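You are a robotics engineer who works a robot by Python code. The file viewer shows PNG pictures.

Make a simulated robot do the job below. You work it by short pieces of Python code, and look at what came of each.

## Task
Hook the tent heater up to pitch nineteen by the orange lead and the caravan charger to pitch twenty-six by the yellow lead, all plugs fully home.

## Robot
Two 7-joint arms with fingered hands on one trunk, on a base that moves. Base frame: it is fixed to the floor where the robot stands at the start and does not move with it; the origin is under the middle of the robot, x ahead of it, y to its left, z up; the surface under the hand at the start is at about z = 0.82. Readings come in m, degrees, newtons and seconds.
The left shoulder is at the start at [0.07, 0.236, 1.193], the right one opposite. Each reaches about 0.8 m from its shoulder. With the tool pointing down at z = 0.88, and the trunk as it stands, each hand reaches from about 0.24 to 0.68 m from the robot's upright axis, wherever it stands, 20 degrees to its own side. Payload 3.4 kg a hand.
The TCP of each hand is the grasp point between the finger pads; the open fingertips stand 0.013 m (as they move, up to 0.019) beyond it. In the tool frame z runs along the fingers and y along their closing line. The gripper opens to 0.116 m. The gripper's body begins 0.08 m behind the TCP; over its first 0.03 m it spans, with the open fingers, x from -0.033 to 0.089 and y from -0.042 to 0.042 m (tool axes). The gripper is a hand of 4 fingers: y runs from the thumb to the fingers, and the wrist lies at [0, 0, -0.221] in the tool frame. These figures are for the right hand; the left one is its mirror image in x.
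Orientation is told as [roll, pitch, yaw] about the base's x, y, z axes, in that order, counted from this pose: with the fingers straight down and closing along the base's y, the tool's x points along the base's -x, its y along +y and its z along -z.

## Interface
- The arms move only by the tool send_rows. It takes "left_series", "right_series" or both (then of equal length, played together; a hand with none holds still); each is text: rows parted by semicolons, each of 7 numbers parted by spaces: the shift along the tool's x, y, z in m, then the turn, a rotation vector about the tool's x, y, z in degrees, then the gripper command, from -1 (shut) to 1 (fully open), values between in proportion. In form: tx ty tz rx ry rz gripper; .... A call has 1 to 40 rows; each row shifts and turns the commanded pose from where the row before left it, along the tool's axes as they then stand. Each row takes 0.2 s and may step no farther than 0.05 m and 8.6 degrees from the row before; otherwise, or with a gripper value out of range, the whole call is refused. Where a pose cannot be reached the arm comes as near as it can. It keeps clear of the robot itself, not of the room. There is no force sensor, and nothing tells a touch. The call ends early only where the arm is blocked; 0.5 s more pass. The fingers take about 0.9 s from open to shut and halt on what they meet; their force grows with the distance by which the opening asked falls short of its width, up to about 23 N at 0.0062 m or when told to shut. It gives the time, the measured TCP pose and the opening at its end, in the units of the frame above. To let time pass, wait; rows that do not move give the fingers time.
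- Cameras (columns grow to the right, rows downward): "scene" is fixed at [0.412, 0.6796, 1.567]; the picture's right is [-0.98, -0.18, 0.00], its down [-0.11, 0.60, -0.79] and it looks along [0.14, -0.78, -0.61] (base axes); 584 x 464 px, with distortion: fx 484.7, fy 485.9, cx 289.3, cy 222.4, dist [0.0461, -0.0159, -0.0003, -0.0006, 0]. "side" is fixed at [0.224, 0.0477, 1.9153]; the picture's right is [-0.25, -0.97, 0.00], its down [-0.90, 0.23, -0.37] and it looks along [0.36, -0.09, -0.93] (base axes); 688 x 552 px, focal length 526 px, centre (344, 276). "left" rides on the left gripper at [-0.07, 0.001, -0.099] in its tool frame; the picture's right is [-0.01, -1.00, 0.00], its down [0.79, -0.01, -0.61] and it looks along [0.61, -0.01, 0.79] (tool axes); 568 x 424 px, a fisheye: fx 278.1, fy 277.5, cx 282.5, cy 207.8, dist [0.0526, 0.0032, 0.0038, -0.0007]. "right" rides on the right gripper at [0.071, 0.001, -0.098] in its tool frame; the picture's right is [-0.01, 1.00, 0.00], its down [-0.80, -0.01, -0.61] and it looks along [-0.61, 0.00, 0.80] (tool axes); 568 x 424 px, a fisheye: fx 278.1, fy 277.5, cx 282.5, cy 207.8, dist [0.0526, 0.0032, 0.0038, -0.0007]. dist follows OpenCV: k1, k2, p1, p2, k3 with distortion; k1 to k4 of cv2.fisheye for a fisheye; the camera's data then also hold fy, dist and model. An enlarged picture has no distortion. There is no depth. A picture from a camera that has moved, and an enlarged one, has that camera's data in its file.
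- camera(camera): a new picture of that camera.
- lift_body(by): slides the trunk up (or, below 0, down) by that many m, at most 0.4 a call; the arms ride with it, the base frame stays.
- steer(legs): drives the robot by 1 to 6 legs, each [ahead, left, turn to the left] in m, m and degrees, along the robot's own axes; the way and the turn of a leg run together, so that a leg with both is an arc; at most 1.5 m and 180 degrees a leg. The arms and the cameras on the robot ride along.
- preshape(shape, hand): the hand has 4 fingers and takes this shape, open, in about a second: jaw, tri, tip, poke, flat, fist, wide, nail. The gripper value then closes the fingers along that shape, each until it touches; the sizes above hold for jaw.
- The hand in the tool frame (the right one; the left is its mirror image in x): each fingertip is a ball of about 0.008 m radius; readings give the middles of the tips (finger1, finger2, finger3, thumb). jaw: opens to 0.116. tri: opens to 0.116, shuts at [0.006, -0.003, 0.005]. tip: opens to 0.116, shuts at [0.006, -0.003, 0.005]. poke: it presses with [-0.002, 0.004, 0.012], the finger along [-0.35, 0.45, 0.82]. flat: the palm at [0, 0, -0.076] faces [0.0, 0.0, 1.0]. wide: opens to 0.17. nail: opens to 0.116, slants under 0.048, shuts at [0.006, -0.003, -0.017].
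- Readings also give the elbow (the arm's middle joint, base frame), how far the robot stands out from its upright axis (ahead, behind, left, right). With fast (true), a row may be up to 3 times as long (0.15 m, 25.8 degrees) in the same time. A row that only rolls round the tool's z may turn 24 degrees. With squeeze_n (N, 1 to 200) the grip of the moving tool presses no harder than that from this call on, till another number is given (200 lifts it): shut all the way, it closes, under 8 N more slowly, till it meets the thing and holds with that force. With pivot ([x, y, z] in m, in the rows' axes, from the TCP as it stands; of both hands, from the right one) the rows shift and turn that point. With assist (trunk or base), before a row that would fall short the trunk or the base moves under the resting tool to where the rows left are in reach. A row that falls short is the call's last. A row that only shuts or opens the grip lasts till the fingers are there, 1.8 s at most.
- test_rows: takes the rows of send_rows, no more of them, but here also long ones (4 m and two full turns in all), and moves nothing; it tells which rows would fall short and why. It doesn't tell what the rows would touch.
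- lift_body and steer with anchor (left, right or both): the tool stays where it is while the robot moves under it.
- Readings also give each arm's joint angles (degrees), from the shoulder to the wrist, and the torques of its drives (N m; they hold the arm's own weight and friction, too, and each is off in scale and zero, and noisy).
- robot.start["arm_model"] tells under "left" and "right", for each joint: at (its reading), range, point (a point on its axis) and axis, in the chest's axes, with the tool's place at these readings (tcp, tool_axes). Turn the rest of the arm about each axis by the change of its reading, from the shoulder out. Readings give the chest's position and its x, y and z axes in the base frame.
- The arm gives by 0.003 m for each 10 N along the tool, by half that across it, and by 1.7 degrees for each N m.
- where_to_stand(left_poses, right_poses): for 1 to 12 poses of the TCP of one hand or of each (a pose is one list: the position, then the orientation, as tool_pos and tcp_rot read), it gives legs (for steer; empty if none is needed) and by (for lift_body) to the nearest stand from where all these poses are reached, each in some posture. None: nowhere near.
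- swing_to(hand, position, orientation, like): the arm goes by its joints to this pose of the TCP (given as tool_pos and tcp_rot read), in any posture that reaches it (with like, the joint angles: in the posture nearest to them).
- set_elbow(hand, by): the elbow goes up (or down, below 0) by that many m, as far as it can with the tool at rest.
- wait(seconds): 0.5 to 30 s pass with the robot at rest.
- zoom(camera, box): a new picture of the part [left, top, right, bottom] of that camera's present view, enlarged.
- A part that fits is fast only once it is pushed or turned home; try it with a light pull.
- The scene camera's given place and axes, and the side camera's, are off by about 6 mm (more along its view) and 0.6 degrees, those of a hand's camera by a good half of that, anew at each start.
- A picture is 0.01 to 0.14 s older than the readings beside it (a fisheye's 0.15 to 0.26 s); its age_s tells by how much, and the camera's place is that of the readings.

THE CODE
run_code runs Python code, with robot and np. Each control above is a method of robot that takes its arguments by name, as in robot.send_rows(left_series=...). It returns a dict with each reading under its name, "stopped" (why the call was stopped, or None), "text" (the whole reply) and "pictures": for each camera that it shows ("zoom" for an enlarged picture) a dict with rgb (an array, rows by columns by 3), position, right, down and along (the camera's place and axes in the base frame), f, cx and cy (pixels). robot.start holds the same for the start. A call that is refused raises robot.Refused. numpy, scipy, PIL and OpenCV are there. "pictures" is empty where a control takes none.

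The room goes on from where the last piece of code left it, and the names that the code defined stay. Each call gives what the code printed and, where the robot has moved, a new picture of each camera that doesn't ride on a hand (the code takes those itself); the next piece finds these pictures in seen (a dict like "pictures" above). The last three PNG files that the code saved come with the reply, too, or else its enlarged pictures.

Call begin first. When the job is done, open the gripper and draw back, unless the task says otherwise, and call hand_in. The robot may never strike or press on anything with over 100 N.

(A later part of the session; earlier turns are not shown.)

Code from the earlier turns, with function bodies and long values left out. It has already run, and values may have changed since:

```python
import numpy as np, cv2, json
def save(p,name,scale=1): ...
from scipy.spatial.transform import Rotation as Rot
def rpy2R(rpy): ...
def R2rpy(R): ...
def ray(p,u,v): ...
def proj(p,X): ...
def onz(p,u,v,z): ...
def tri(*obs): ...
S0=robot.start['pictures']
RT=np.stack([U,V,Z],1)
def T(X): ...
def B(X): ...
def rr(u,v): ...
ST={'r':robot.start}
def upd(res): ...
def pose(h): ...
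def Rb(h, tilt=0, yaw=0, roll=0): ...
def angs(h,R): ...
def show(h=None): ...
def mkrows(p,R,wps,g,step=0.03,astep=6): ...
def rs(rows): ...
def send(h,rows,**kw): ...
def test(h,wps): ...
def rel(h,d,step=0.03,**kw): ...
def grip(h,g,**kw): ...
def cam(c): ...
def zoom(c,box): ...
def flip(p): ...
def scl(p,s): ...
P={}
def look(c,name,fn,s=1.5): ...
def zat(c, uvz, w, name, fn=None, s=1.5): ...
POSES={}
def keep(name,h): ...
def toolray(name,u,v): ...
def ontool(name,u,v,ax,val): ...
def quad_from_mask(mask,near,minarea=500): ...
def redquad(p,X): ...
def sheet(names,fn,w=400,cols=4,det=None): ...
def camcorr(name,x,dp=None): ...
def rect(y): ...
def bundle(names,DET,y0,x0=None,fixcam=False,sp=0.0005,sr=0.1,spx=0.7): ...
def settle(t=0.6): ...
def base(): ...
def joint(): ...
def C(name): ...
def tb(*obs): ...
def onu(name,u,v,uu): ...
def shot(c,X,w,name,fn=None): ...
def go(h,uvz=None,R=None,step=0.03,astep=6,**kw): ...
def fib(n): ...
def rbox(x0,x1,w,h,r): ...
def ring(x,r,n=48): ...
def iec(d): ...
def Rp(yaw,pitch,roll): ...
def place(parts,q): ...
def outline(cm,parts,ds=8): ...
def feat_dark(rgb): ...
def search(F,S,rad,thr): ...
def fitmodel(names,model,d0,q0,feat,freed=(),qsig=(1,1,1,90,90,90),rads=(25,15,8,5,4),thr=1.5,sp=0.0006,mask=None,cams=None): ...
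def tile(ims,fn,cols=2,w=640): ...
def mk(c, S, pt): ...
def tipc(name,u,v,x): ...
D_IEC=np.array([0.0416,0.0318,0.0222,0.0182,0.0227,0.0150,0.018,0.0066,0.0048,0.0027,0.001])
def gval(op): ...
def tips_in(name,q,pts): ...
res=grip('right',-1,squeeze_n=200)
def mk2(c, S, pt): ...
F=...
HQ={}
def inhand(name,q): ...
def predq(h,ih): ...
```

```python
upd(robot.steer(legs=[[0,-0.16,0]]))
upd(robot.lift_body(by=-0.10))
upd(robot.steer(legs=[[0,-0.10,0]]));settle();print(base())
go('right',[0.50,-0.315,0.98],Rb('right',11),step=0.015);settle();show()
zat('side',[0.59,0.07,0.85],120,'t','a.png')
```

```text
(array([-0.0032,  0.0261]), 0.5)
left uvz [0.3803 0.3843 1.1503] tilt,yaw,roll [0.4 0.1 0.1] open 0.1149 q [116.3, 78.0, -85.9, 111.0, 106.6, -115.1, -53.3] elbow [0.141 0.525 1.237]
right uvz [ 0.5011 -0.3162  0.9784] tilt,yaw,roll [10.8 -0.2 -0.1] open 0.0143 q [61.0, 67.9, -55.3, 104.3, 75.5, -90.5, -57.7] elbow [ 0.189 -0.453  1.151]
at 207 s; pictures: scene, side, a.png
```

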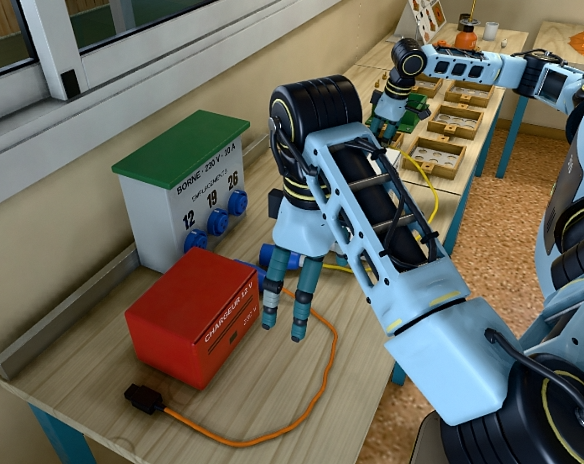

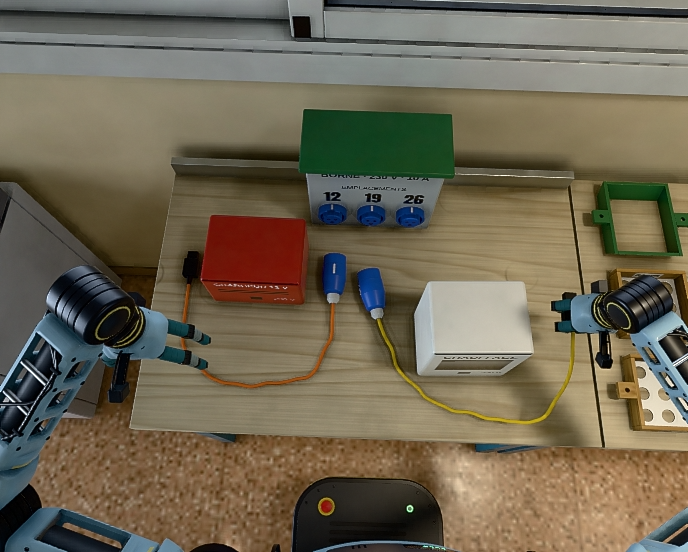

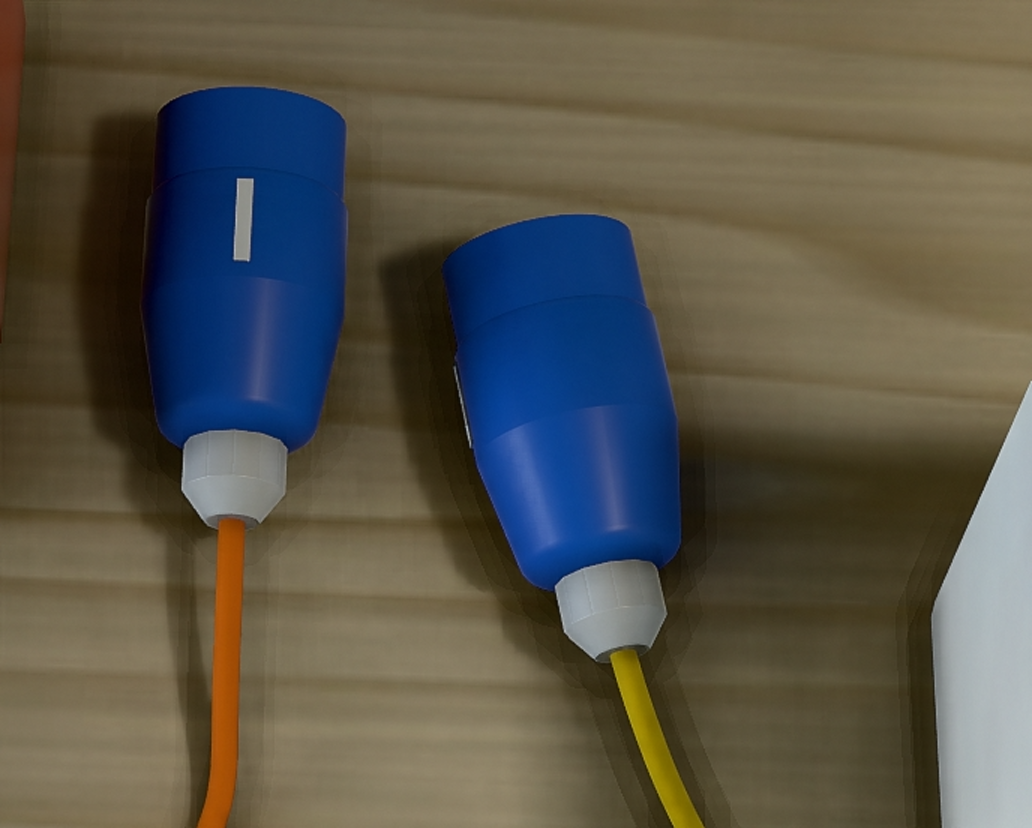

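```python
upd(robot.steer(legs=[[0,-0.08,-0.3]],anchor='right'));print(base());show()
go('left',[0.45,0.16,1.05],Rb('left',12))
go('left',[0.54,0.085,0.96],Rb('left',12));settle();show('left')
look('left','L4','a.png');keep('L4','left')
shot('left',[0.60,0.10,0.845],170,'b1','b.png')
shot('left',[0.735,0.016,0.90],130,'s1','c.png')
```

```text
(array([-0.0046, -0.0557]), 0.09999999999999964)
left uvz [0.3815 0.3015 1.1508] tilt,yaw,roll [ 0.4 -0.3 -0.1] open 0.1149 q [116.3, 78.0, -85.9, 111.0, 106.6, -115.1, -53.3] elbow [0.143 0.441 1.231]
right uvz [ 0.501  -0.3155  0.9785] tilt,yaw,roll [11.3 -0.  -0.1] open 0.0143 q [62.8, 57.1, -57.1, 107.9, 70.8, -95.1, -46.0] elbow [ 0.227 -0.505  1.13 ]
left uvz [0.5409 0.0888 0.9567] tilt,yaw,roll [12.   0.1  0.2] open 0.1149 q [94.3, 37.9, -98.7, 95.5, 82.3, -77.3, -31.0] elbow [0.302 0.326 1.21 ]
at 214 s; pictures: scene, side, a.png, b.png, c.png
```

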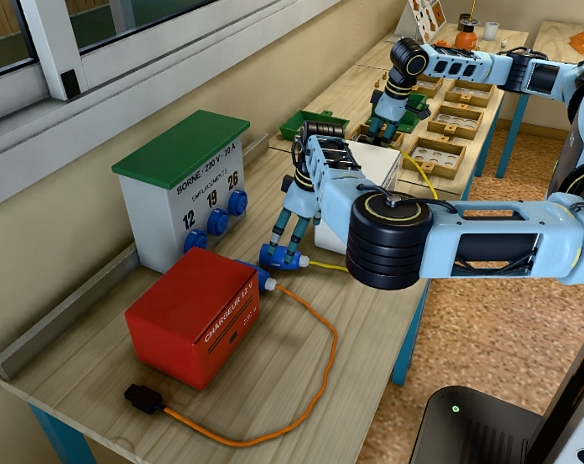

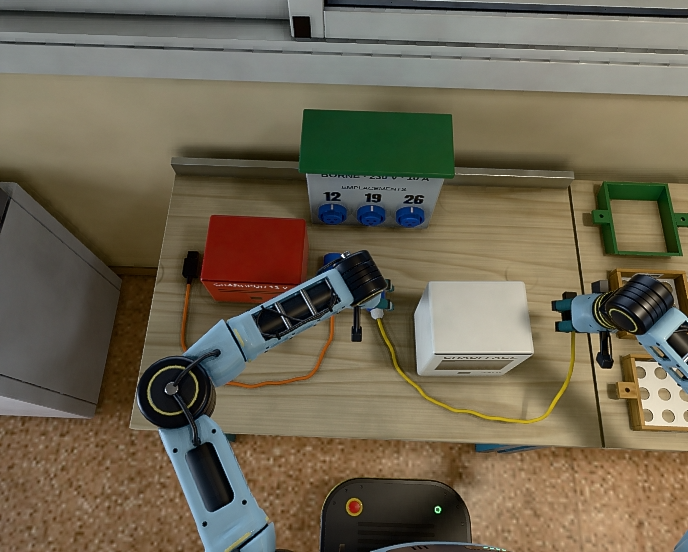

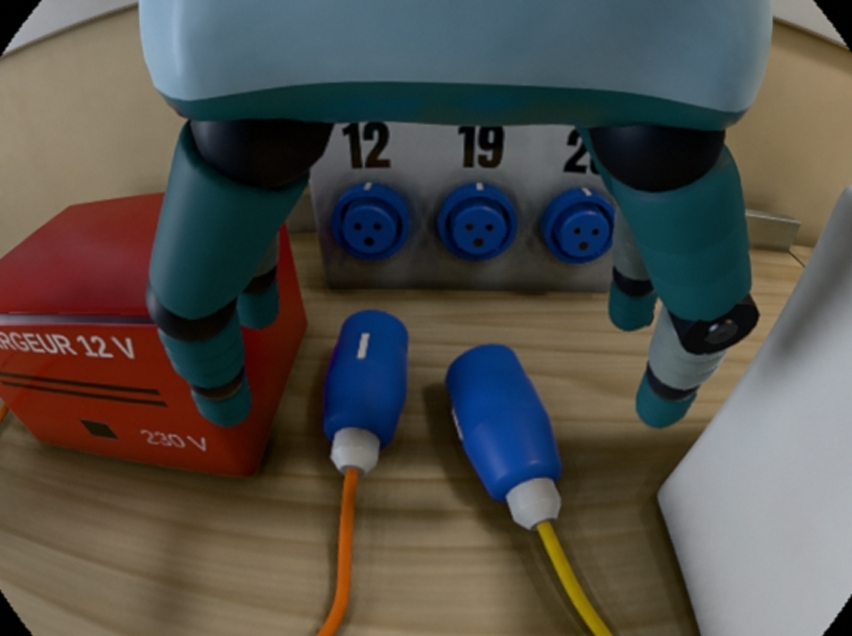

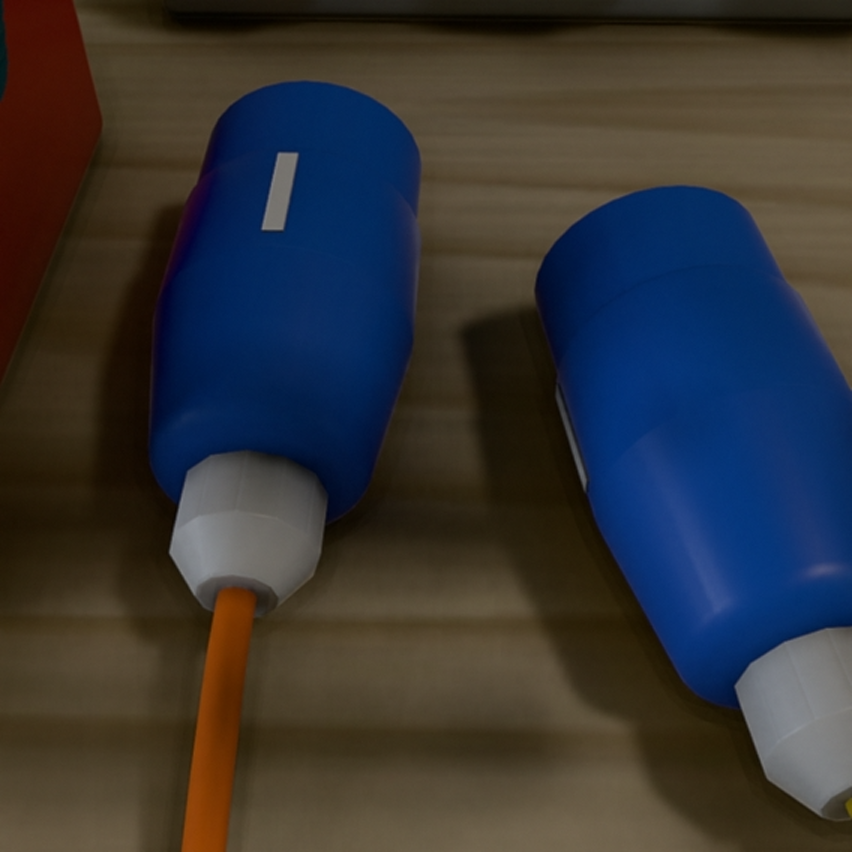

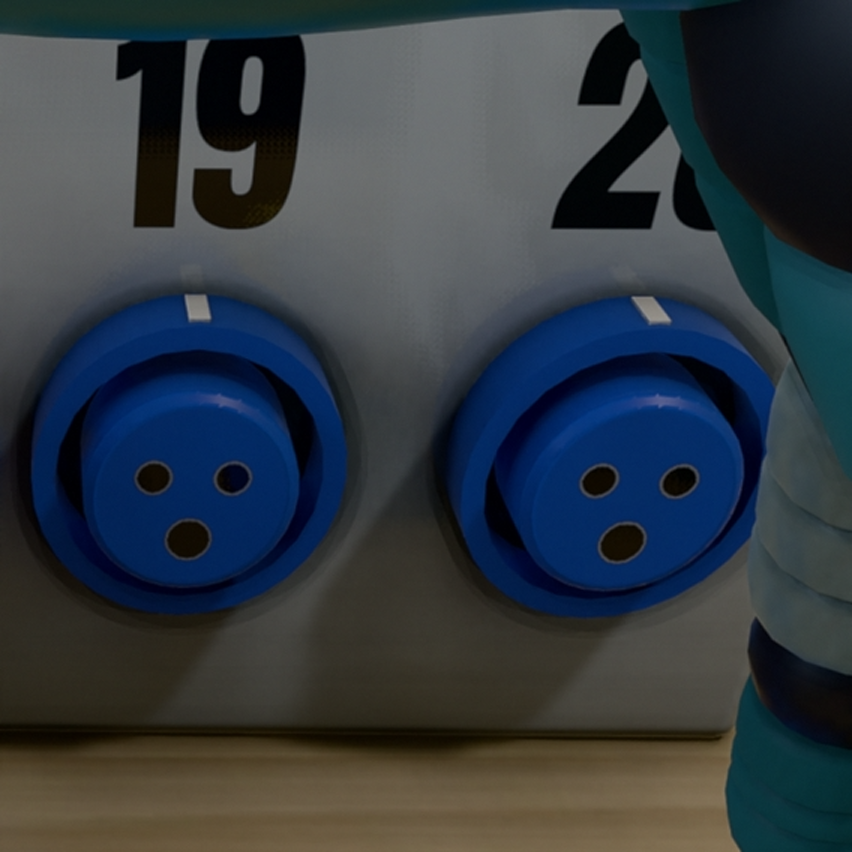

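```python
def onzb(name,u,v,z=0.82): return T(onz(C(name),u,v,z))
print('heater bottom BL',onzb('L4',657,497,0.822),'red bottom FR',onzb('L4',255,476,0.821),'red bottom BR',onzb('L4',307,325,0.822),'post bottom L',onzb('L4',328,289))
go('left',[0.62,0.06,0.925],Rb('left',25));settle();shot('left',[0.735,0.058,0.90],110,'s2','a.png');look('left','L5','c.png');keep('L5','left')
go('left',[0.645,0.01,0.925],Rb('left',20,-15));settle();shot('left',[0.735,-0.025,0.90],120,'s3','b.png');shot('left',[0.735,0.058,0.90],120,'s3b')
go('left',[0.645,0.06,0.925],Rb('left',20,-40));settle();shot('left',[0.735,-0.025,0.90],110,'s4');shot('left',[0.735,0.058,0.90],110,'s4b')
go('left',[0.645,0.05,0.96],Rb('left',8,0));settle();shot('left',[0.735,0.058,0.90],120,'s5b');shot('left',[0.735,-0.025,0.90],120,'s5')
show('left')
tile([P[n]['rgb'] for n in ['s2','s3','s3b','s4','s4b','s5b']],'b.png',3,560)
```

```text
heater bottom BL [ 0.5489 -0.0432  0.822 ] red bottom FR [0.566  0.2017 0.821 ] red bottom BR [0.7083 0.1983 0.822 ] post bottom L [0.763  0.1912 0.82  ]
left uvz [0.6446 0.0481 0.9597] tilt,yaw,roll [ 8.2 -0.1  0.1] open 0.1149 q [91.5, 9.5, -96.2, 44.3, 90.4, -80.1, -54.9] elbow [0.343 0.2   1.196]
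at 223 s; pictures: scene, side, a.png, c.png, b.png
```

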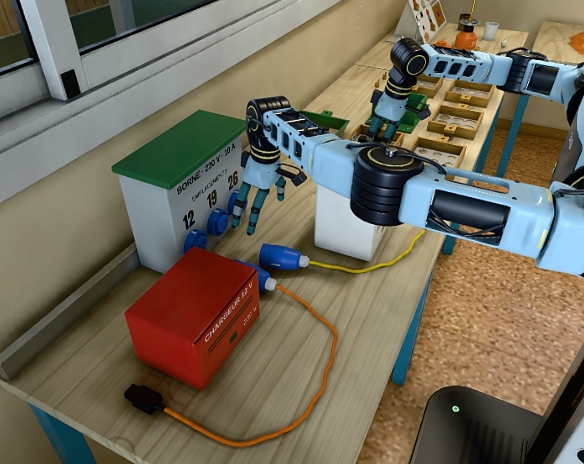

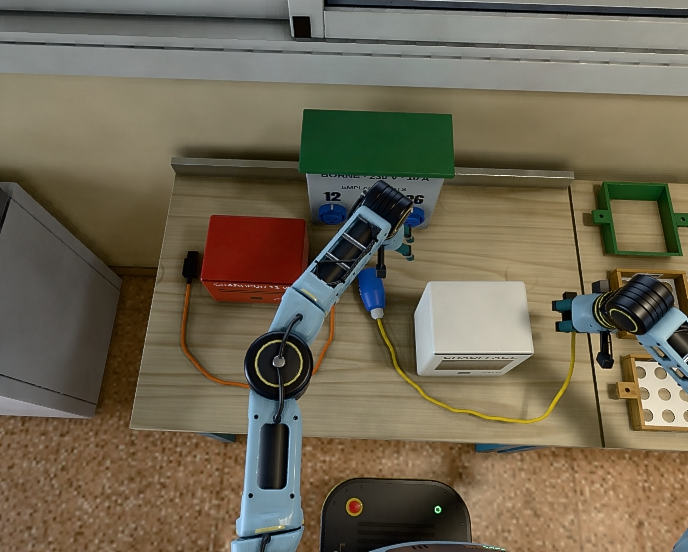

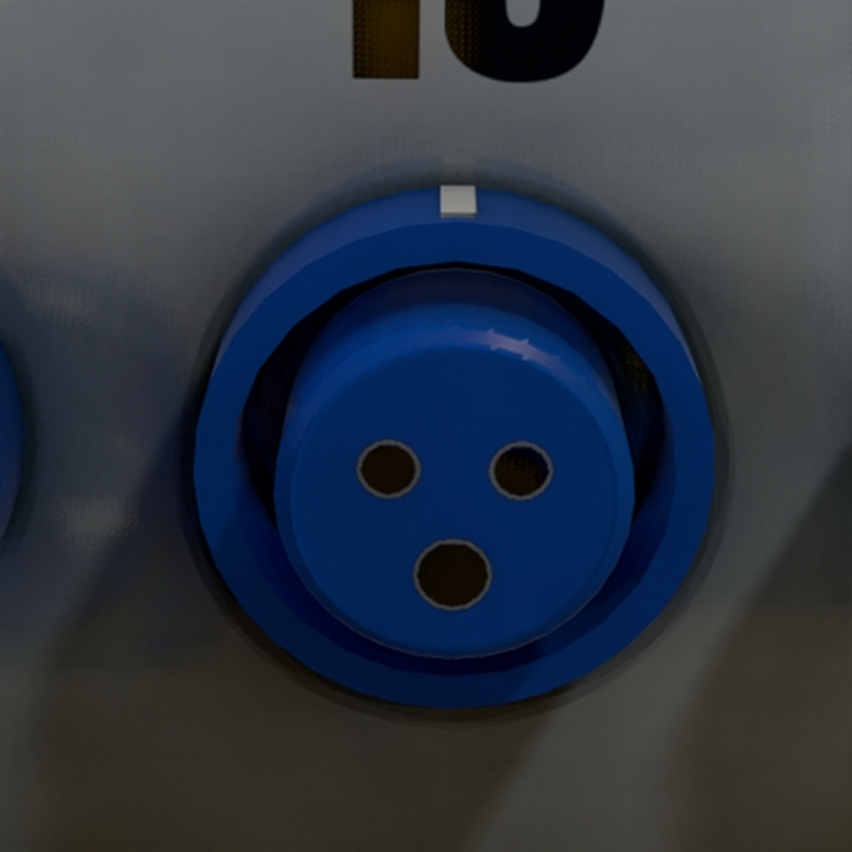

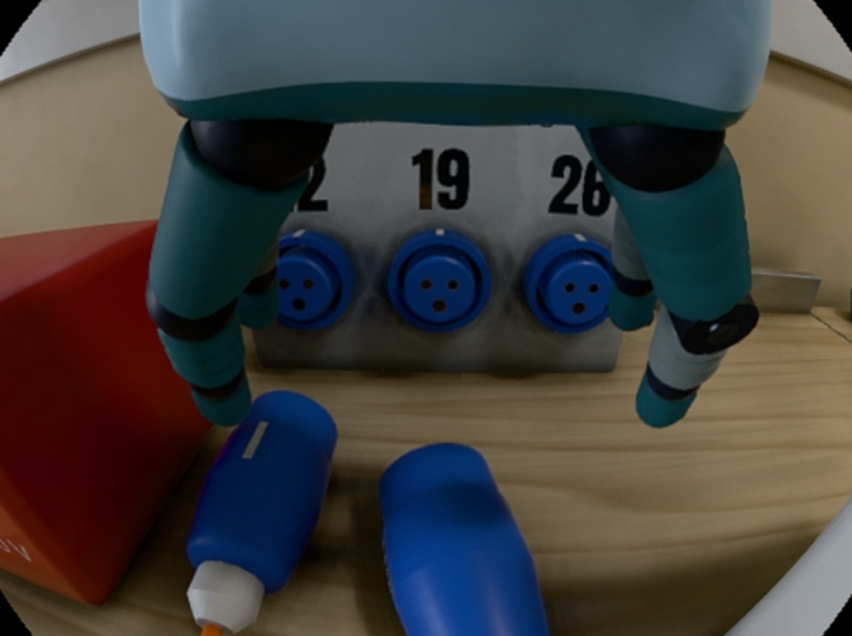

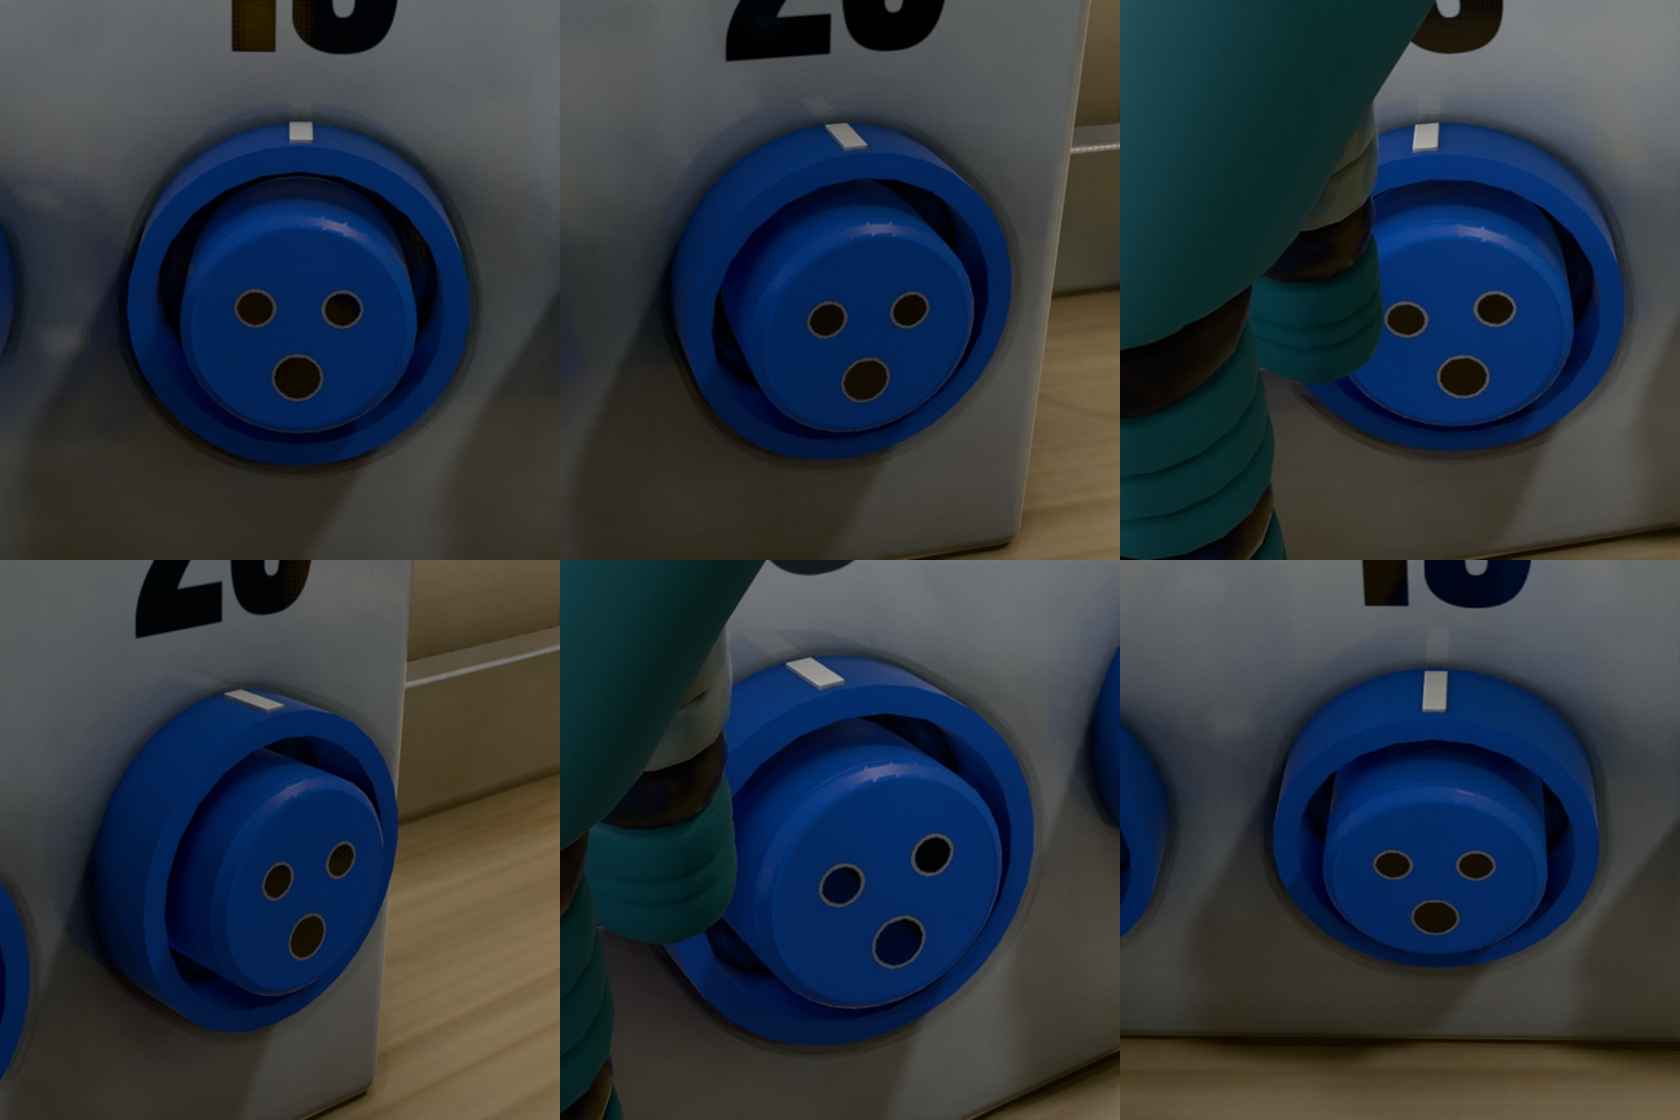

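```python
k=852/560
def tl(n,pts,ox,oy): return [(n,(u-ox)*k,(v-oy)*k) for u,v in pts]
o19=[[('s2',*p) for p in [(388,469),(521,470),(452,574),(458,213),(458,186)]],tl('s3b',[(1406,319),(1495,309),(1463,376),(1425,149),(1427,124)],1120,0),
 tl('s4b',[(842,885),(932,854),(898,941),(832,684),(798,660)],560,560),tl('s5b',[(1392,865),(1476,865),(1435,916),(1434,710),(1435,672)],1120,560),[('s1',*p) for p in [(153,477),(233,478),(187,540),(200,320),(196,295)]]]
o26=[tl('s3',[(827,319),(909,310),(865,380),(856,148),(836,124)],560,0),tl('s4',[(277,880),(341,860),(307,936),(274,708),(234,691)],0,560),[('s1',*p) for p in [(599,480),(680,481),(622,542),(660,323),(643,297)]]]
for o in (o19,o26):
    for i in range(5): print(tb(*[v[i] for v in o]))
    print()
def feat_blue(rgb):
    g=cv2.GaussianBlur(rgb.astype(np.float32),(0,0),1.2);return -100*(g[...,2]-g[...,0])/(g[...,2]+g[...,0]+12)
def cee(d):
    ls,rs_,l1,r1,l2,r2,rr=d
    t=np.radians([0,22,45,68,90])
    back=np.vstack([ring(-l1-l2+rr-rr*np.sin(a),r2-rr+rr*np.cos(a)) for a in t])
    return [np.vstack([ring(0,rs_),ring(-ls-0.002,rs_)]),np.vstack([ring(-ls,r1),ring(-l1,r1),back])]
print(onzb('b1',305,82,0.865),onzb('b1',288,153,0.868),onzb('b1',273,230,0.868),onzb('b1',237,592,0.844),onzb('b1',680,186,0.865))
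shot('left',[0.63,0.10,0.845],230,'b2','a.png')
go('left',[0.56,0.07,0.93],Rb('left',20,30));settle();shot('left',[0.61,0.14,0.845],190,'b3','b.png')
go('left',[0.52,0.12,0.92],Rb('left',12,0));settle();shot('left',[0.61,0.14,0.845],150,'b4','c.png');shot('left',[0.59,0.06,0.845],190,'b4y')
```

```text
(array([0.7344, 0.0668, 0.8989]), [0.0005, 0.001, 0.0008, 0.0011, 0.001])
(array([0.7347, 0.0514, 0.8987]), [0.0006, 0.0012, 0.0009, 0.0011, 0.001])
(array([0.735 , 0.0591, 0.8853]), [0.0006, 0.0011, 0.0008, 0.0012, 0.0007])
(array([0.7448, 0.059 , 0.9257]), [0.0007, 0.0011, 0.0008, 0.0012, 0.001])
(array([0.7567, 0.0589, 0.9259]), [0.0006, 0.001, 0.0009, 0.001, 0.0011])

(array([ 0.7358, -0.0192,  0.8979]), [0.0012, 0.0005, 0.001])
(array([ 0.7356, -0.0346,  0.8977]), [0.0013, 0.0004, 0.0011])
(array([ 0.7353, -0.0267,  0.8847]), [0.0013, 0.0005, 0.0011])
(array([ 0.747 , -0.0273,  0.9245]), [0.0012, 0.0005, 0.001])
(array([ 0.7578, -0.0272,  0.9252]), [0.0012, 0.0004, 0.001])

[0.6752 0.1365 0.865 ] [0.6476 0.1366 0.868 ] [0.625  0.1367 0.868 ] [0.5626 0.137  0.844 ] [0.6412 0.0557 0.865 ]
at 228 s; pictures: scene, side, a.png, b.png, c.png
```

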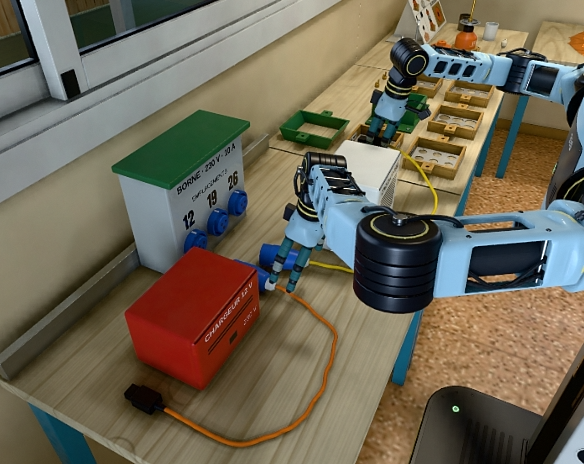

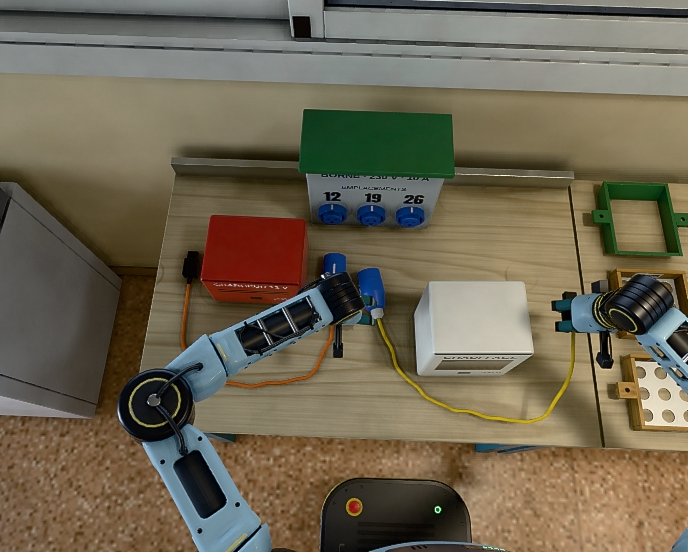

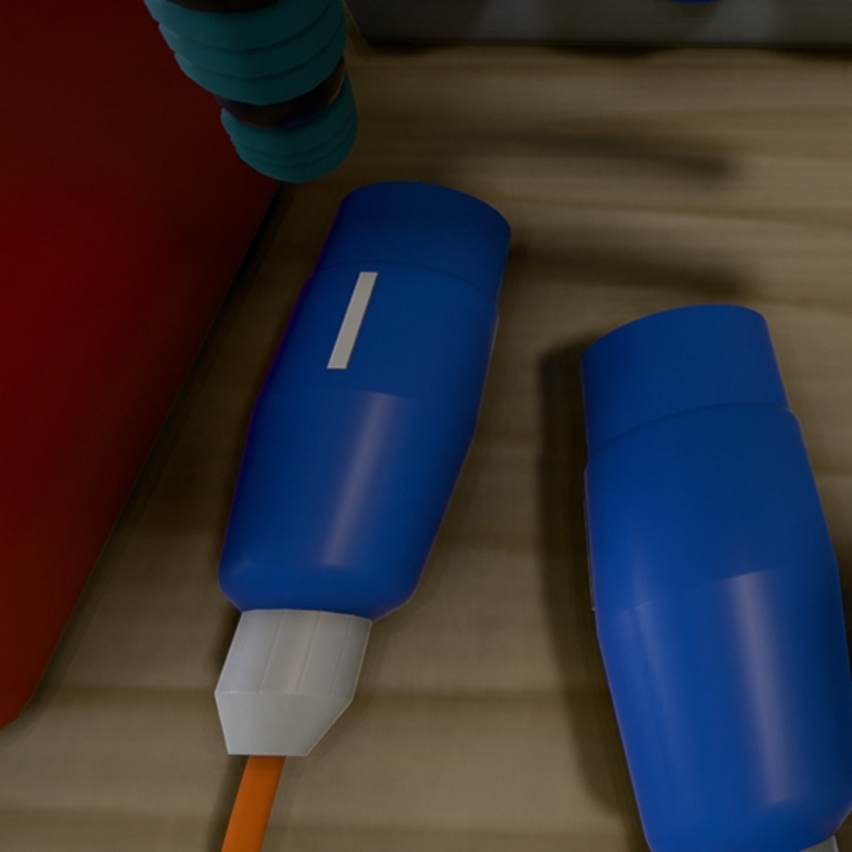

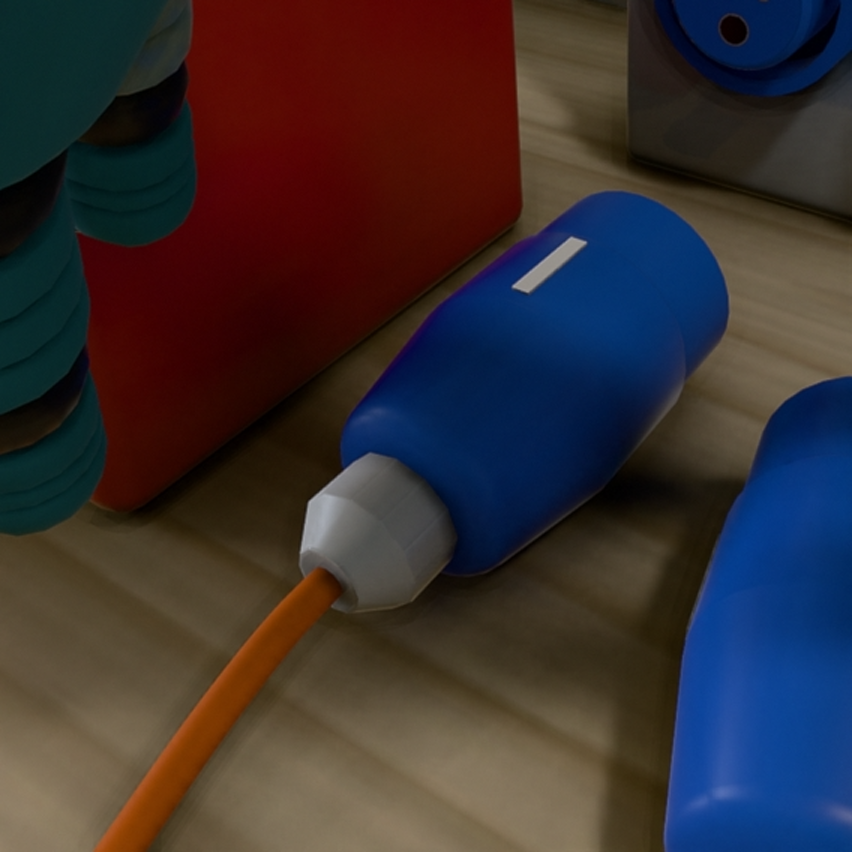

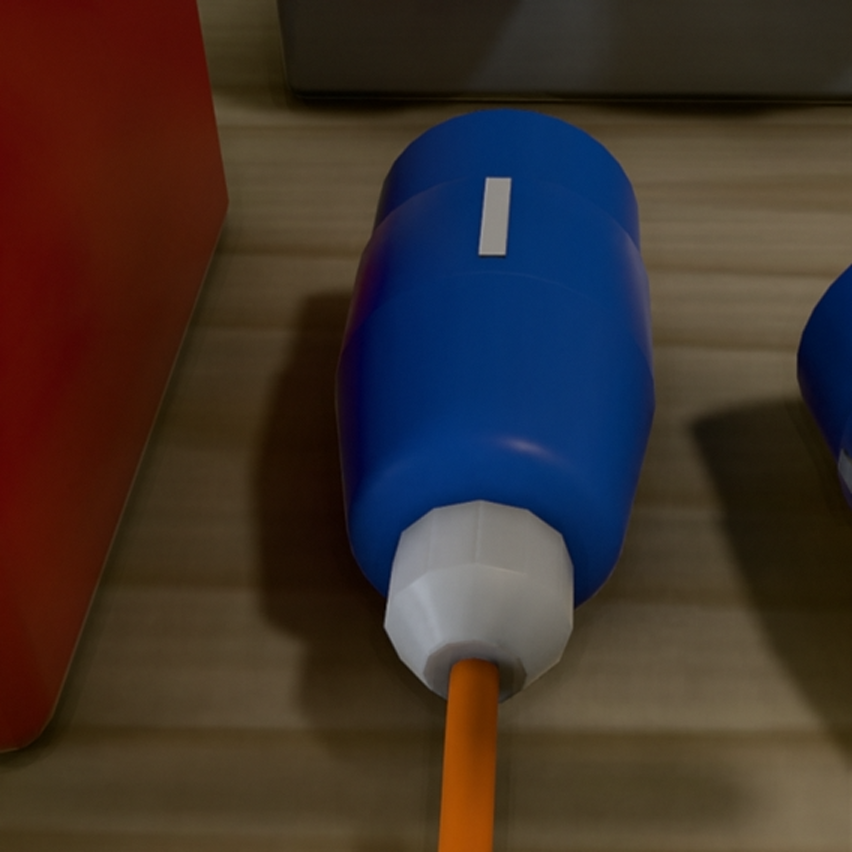

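```python
D_CEE=np.array([0.024,0.022,0.055,0.0232,0.036,0.0175,0.005])
def mkb(c,S,pt):
    o=pt+S[:,4:6]*6;H,W=c['rgb'].shape[:2]
    col=c['rgb'][np.clip(o[:,1].astype(int),0,H-1),np.clip(o[:,0].astype(int),0,W-1)].astype(int)
    return col[:,0]>0.55*col[:,2]
F=fitmodel(['b1','b2','b3','b4'],cee,D_CEE,np.array([0.674,0.136,0.844,-1,0,0]),feat_blue,freed=range(7),qsig=(1,1,1,90,2,0.01),rads=(35,25,15,8,5,4),mask=mkb)
print({k:v for k,v in F.items() if k!='ims'});tile(F['ims'],'a.png',2,700)
FO=F
print(tb(('b1',288,153),('b2',369,272),('b3',578,239),('b4',498,178)),tb(('b1',273,230),('b2',337,368),('b3',521,291),('b4',492,255)),tb(('b1',237,596),('b2',265,752),('b3',329,580),('b4',475,674)))
def sock(d):
    rc,lc,ri,li,rr=d
    t=np.radians([0,22,45,68,90])
    return [np.vstack([ring(0,rc),ring(-lc,rc)]),np.vstack([ring(-0.002,ri)]+[ring(-li+rr-rr*np.sin(a),ri-rr+rr*np.cos(a)) for a in t])]
D_SO=np.array([0.031,0.014,0.021,0.024,0.002])
F=fitmodel(['s1','s2','s3b','s4b','s5b'],sock,D_SO,np.array([0.7585,0.059,0.8945,-1,0,0]),feat_blue,freed=[0,1],qsig=(1,1,1,0.3,0.01,0.01),rads=(25,15,8,5,4),mask=lambda c,S,pt:mkb(c,S,pt)&(S[:,0]==0),sp=0.0008)
print({k:v for k,v in F.items() if k!='ims'});tile(F['ims'],'b.png',3,560)
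```

```text
{'q': array([ 0.6696,  0.1352,  0.8452, -0.9374,  0.7373,  0.    ]), 'd': array([0.0255, 0.0242, 0.0524, 0.026 , 0.034 , 0.0207, 0.0061]), 'off': array([[-0.0005,  0.0001,  0.0009],
       [ 0.0002, -0.0005, -0.0011],
       [-0.0013, -0.0002, -0.0001],
       [ 0.0015,  0.0005,  0.0003]]), 'sd': array([0.0009, 0.0004, 0.0009, 0.0547, 0.1486, 0.01  ]), 'cost': np.float64(62.19011637464003), 'n': [127, 146, 124, 143]}
(array([0.643 , 0.1355, 0.8715]), [0.0004, 0.0012, 0.0008, 0.001]) (array([0.6213, 0.1356, 0.8711]), [0.0005, 0.0011, 0.0008, 0.0011]) (array([0.5614, 0.1365, 0.8448]), [0.0002, 0.0006, 0.0009, 0.0008])
{'q': array([ 0.7599,  0.0589,  0.8935, -0.6418, -0.0008,  0.0001]), 'd': array([0.0315, 0.0153, 0.021 , 0.024 , 0.002 ]), 'off': array([[-0.    , -0.0007,  0.0008],
       [-0.0006,  0.0007,  0.0006],
       [-0.0003,  0.0009, -0.0008],
       [ 0.0009,  0.0001,  0.0002],
       [-0.    , -0.0009, -0.0008]]), 'sd': array([0.0014, 0.0004, 0.0008, 0.0951, 0.01  , 0.01  ]), 'cost': np.float64(84.04320852601003), 'n': [124, 178, 147, 179, 170]}
at 228 s; pictures: a.png, b.png
```

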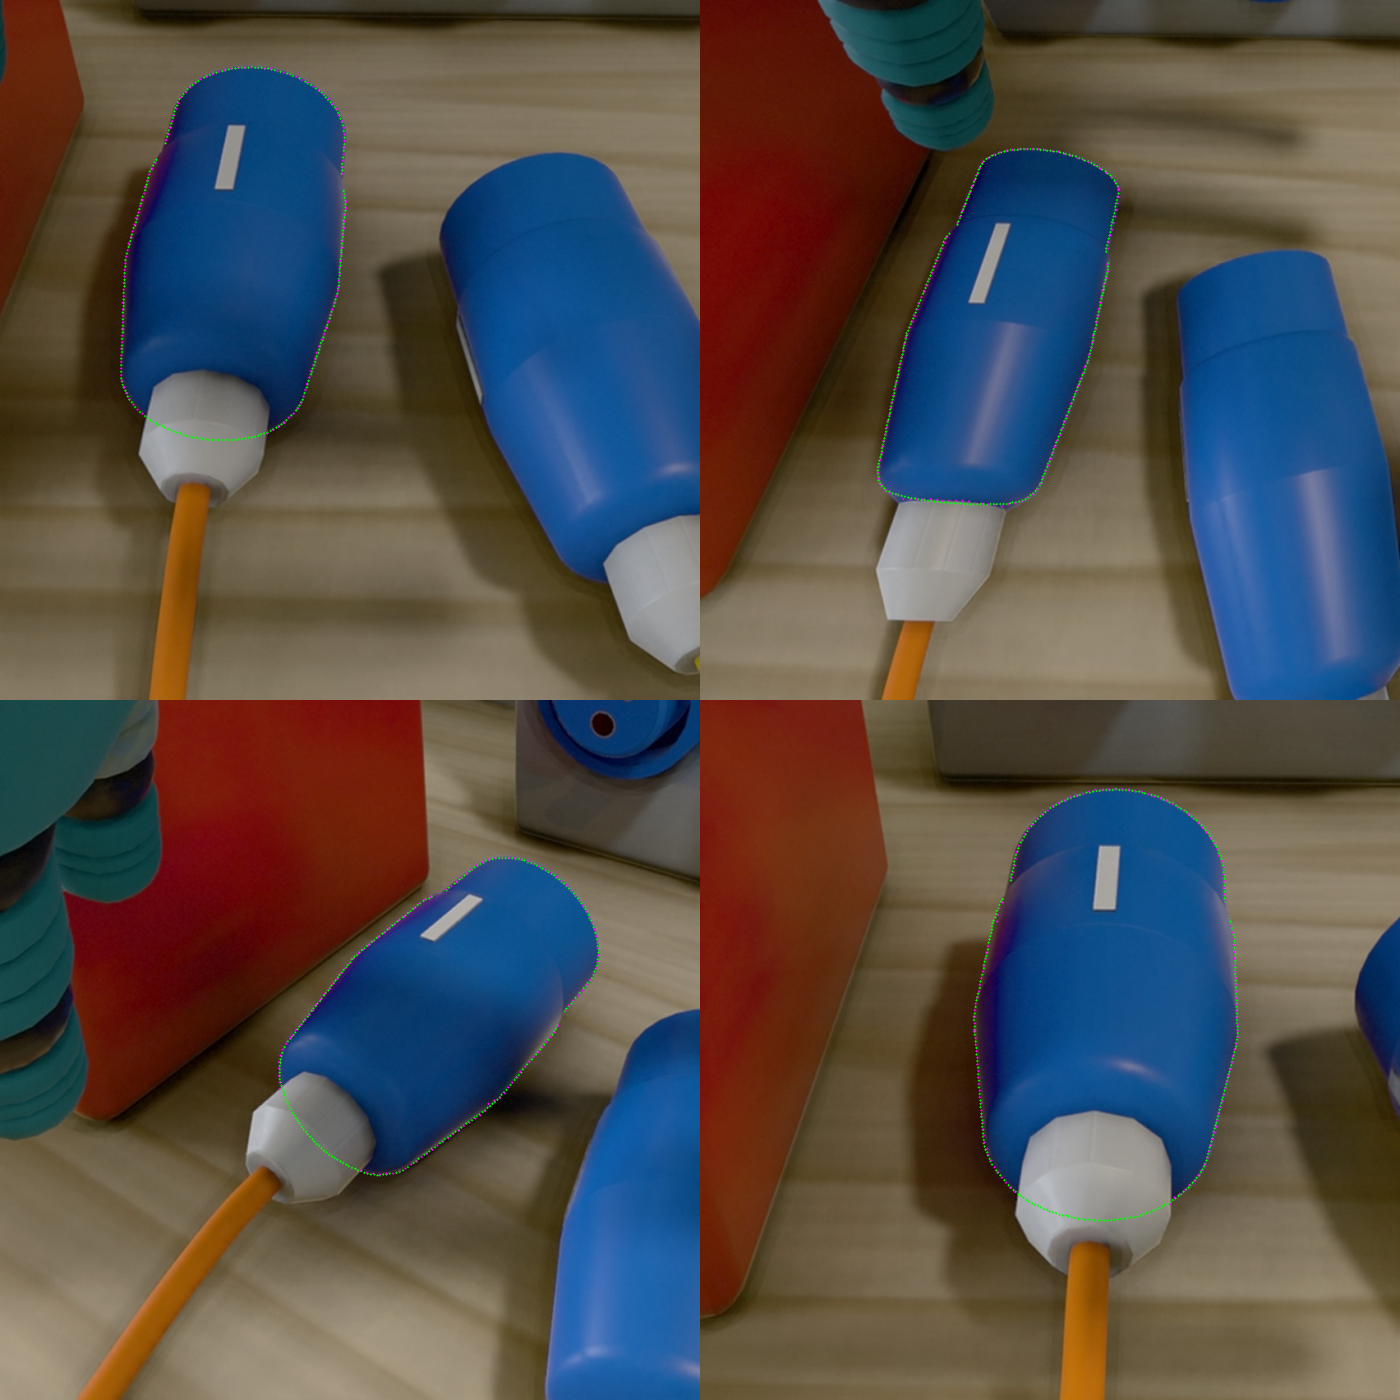

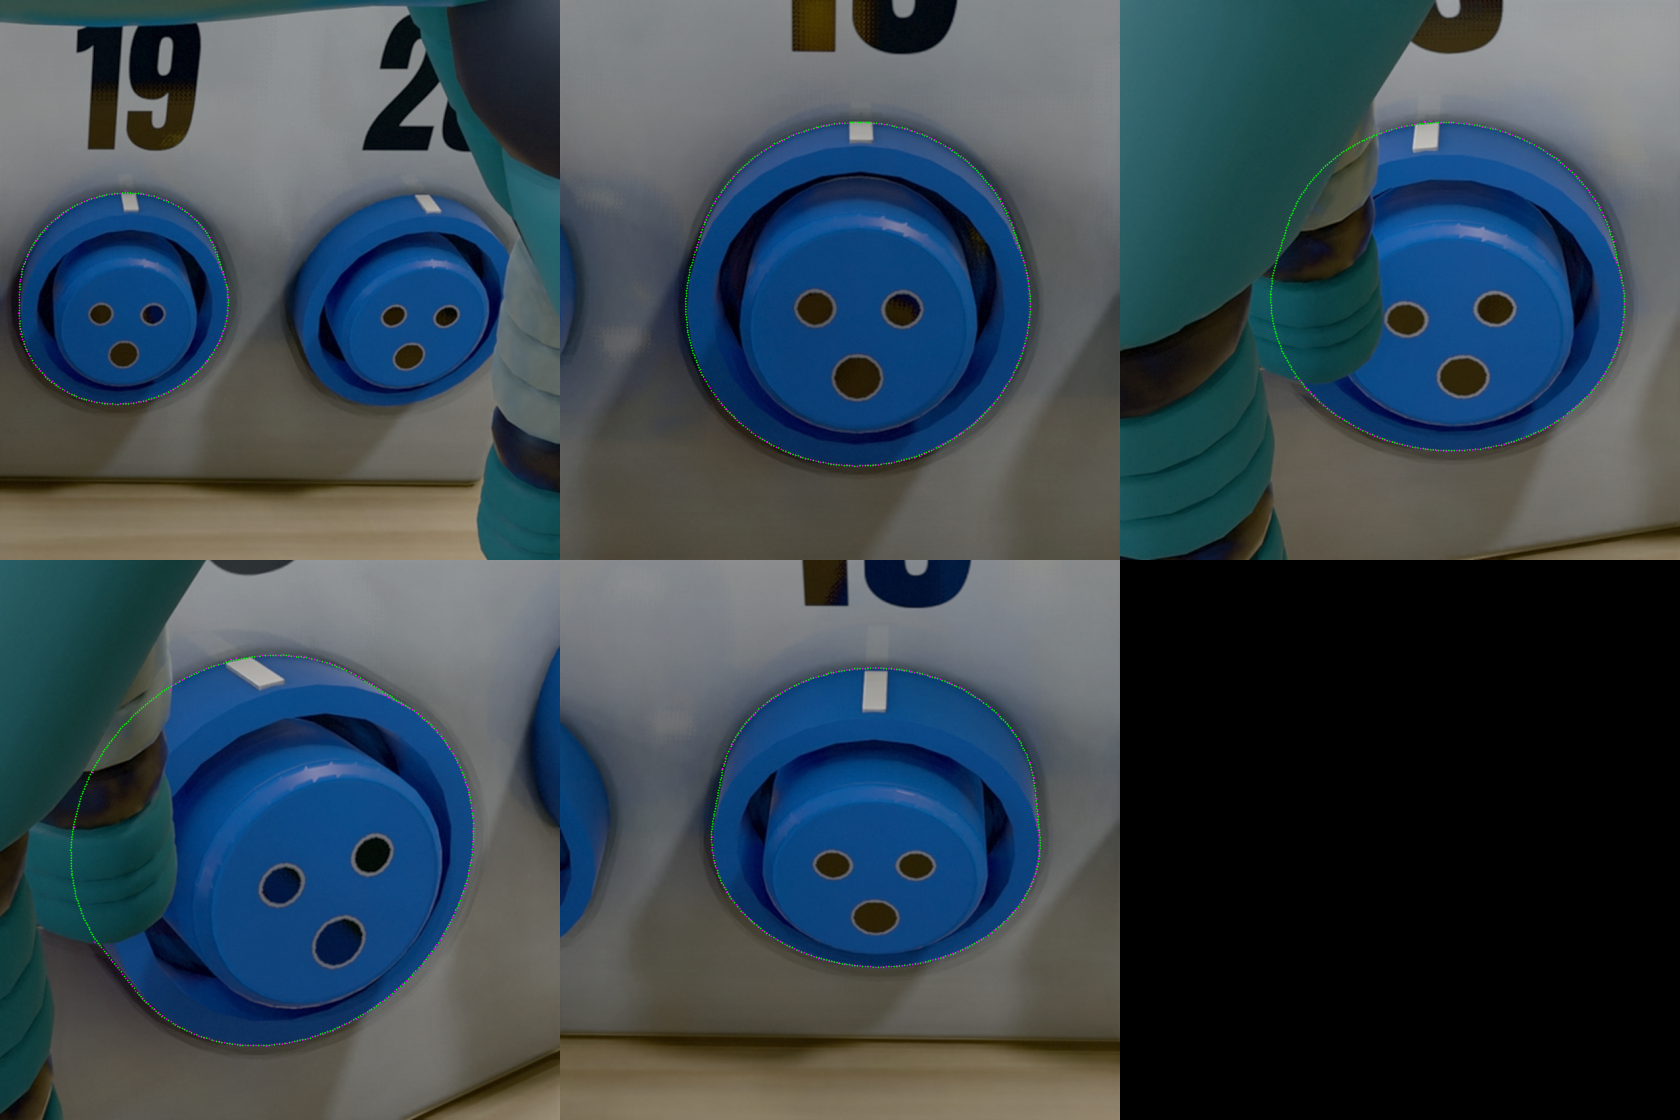

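```python
D_CEE=FO['d'].copy();D_SO=np.array([0.0315,0.015,0.021,0.0245,0.002])
S19=np.array([0.7593,0.0590,0.8938]);S26=np.array([0.7578,-0.0269,0.8938])
F=fitmodel(['b1','b2','b4y'],cee,D_CEE,np.array([0.638,0.061,0.845,14,0,0]),feat_blue,qsig=(1,1,1,90,2,0.01),rads=(40,25,15,8,5,4),mask=mkb)
print({k:v for k,v in F.items() if k!='ims'});tile(F['ims'],'a.png',3,560);QY=F['q']
sd2=seen['side'];sc2=seen['scene']
print('leg foot',T(onz(sd2,477,451,0)),T(onz(sd2,498,452,0)),'scene',T(onz(sc2,398,384,0)),T(onz(sc2,448,252,0)))
print('base corners',T(onz(sd2,395,479,0.28)),T(onz(sd2,470,520,0.28)),T(onz(sd2,321,520,0.28)))
zat('scene',[0.3,-0.15,0.3],260,'t','b.png')
print('heater top',tb(('L4',850,187),('L5',850,500)) if 0 else '', T(tri((sc2,317,176),(sd2,428,282))[0]),T(tri((S0['scene'],317,176),(sd2,428,282))[0]))
```

```text
{'q': array([ 0.6353,  0.0615,  0.8464, 12.4049,  0.8513, -0.    ]), 'd': array([0.0255, 0.0242, 0.0524, 0.026 , 0.034 , 0.0207, 0.0061]), 'off': array([[-0.0009,  0.0002,  0.0005],
       [-0.0005, -0.0008,  0.0005],
       [ 0.0014,  0.0006, -0.0009]]), 'sd': array([0.0004, 0.0003, 0.0004, 0.0696, 0.1512, 0.01  ]), 'cost': np.float64(58.724940889867185), 'n': [119, 133, 131]}
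leg foot [ 0.322  -0.3499  0.    ] [ 0.3207 -0.4223  0.    ] scene [ 0.3222 -0.369   0.    ] [ 0.3111 -1.2     0.    ]
base corners [ 0.2206 -0.0403  0.28  ] [ 0.1183 -0.2512  0.28  ] [0.1066 0.1695 0.28  ]
heater top  [ 0.5434 -0.0354  1.0272] [ 0.5434 -0.0354  1.0272]
at 228 s; pictures: a.png, b.png
```

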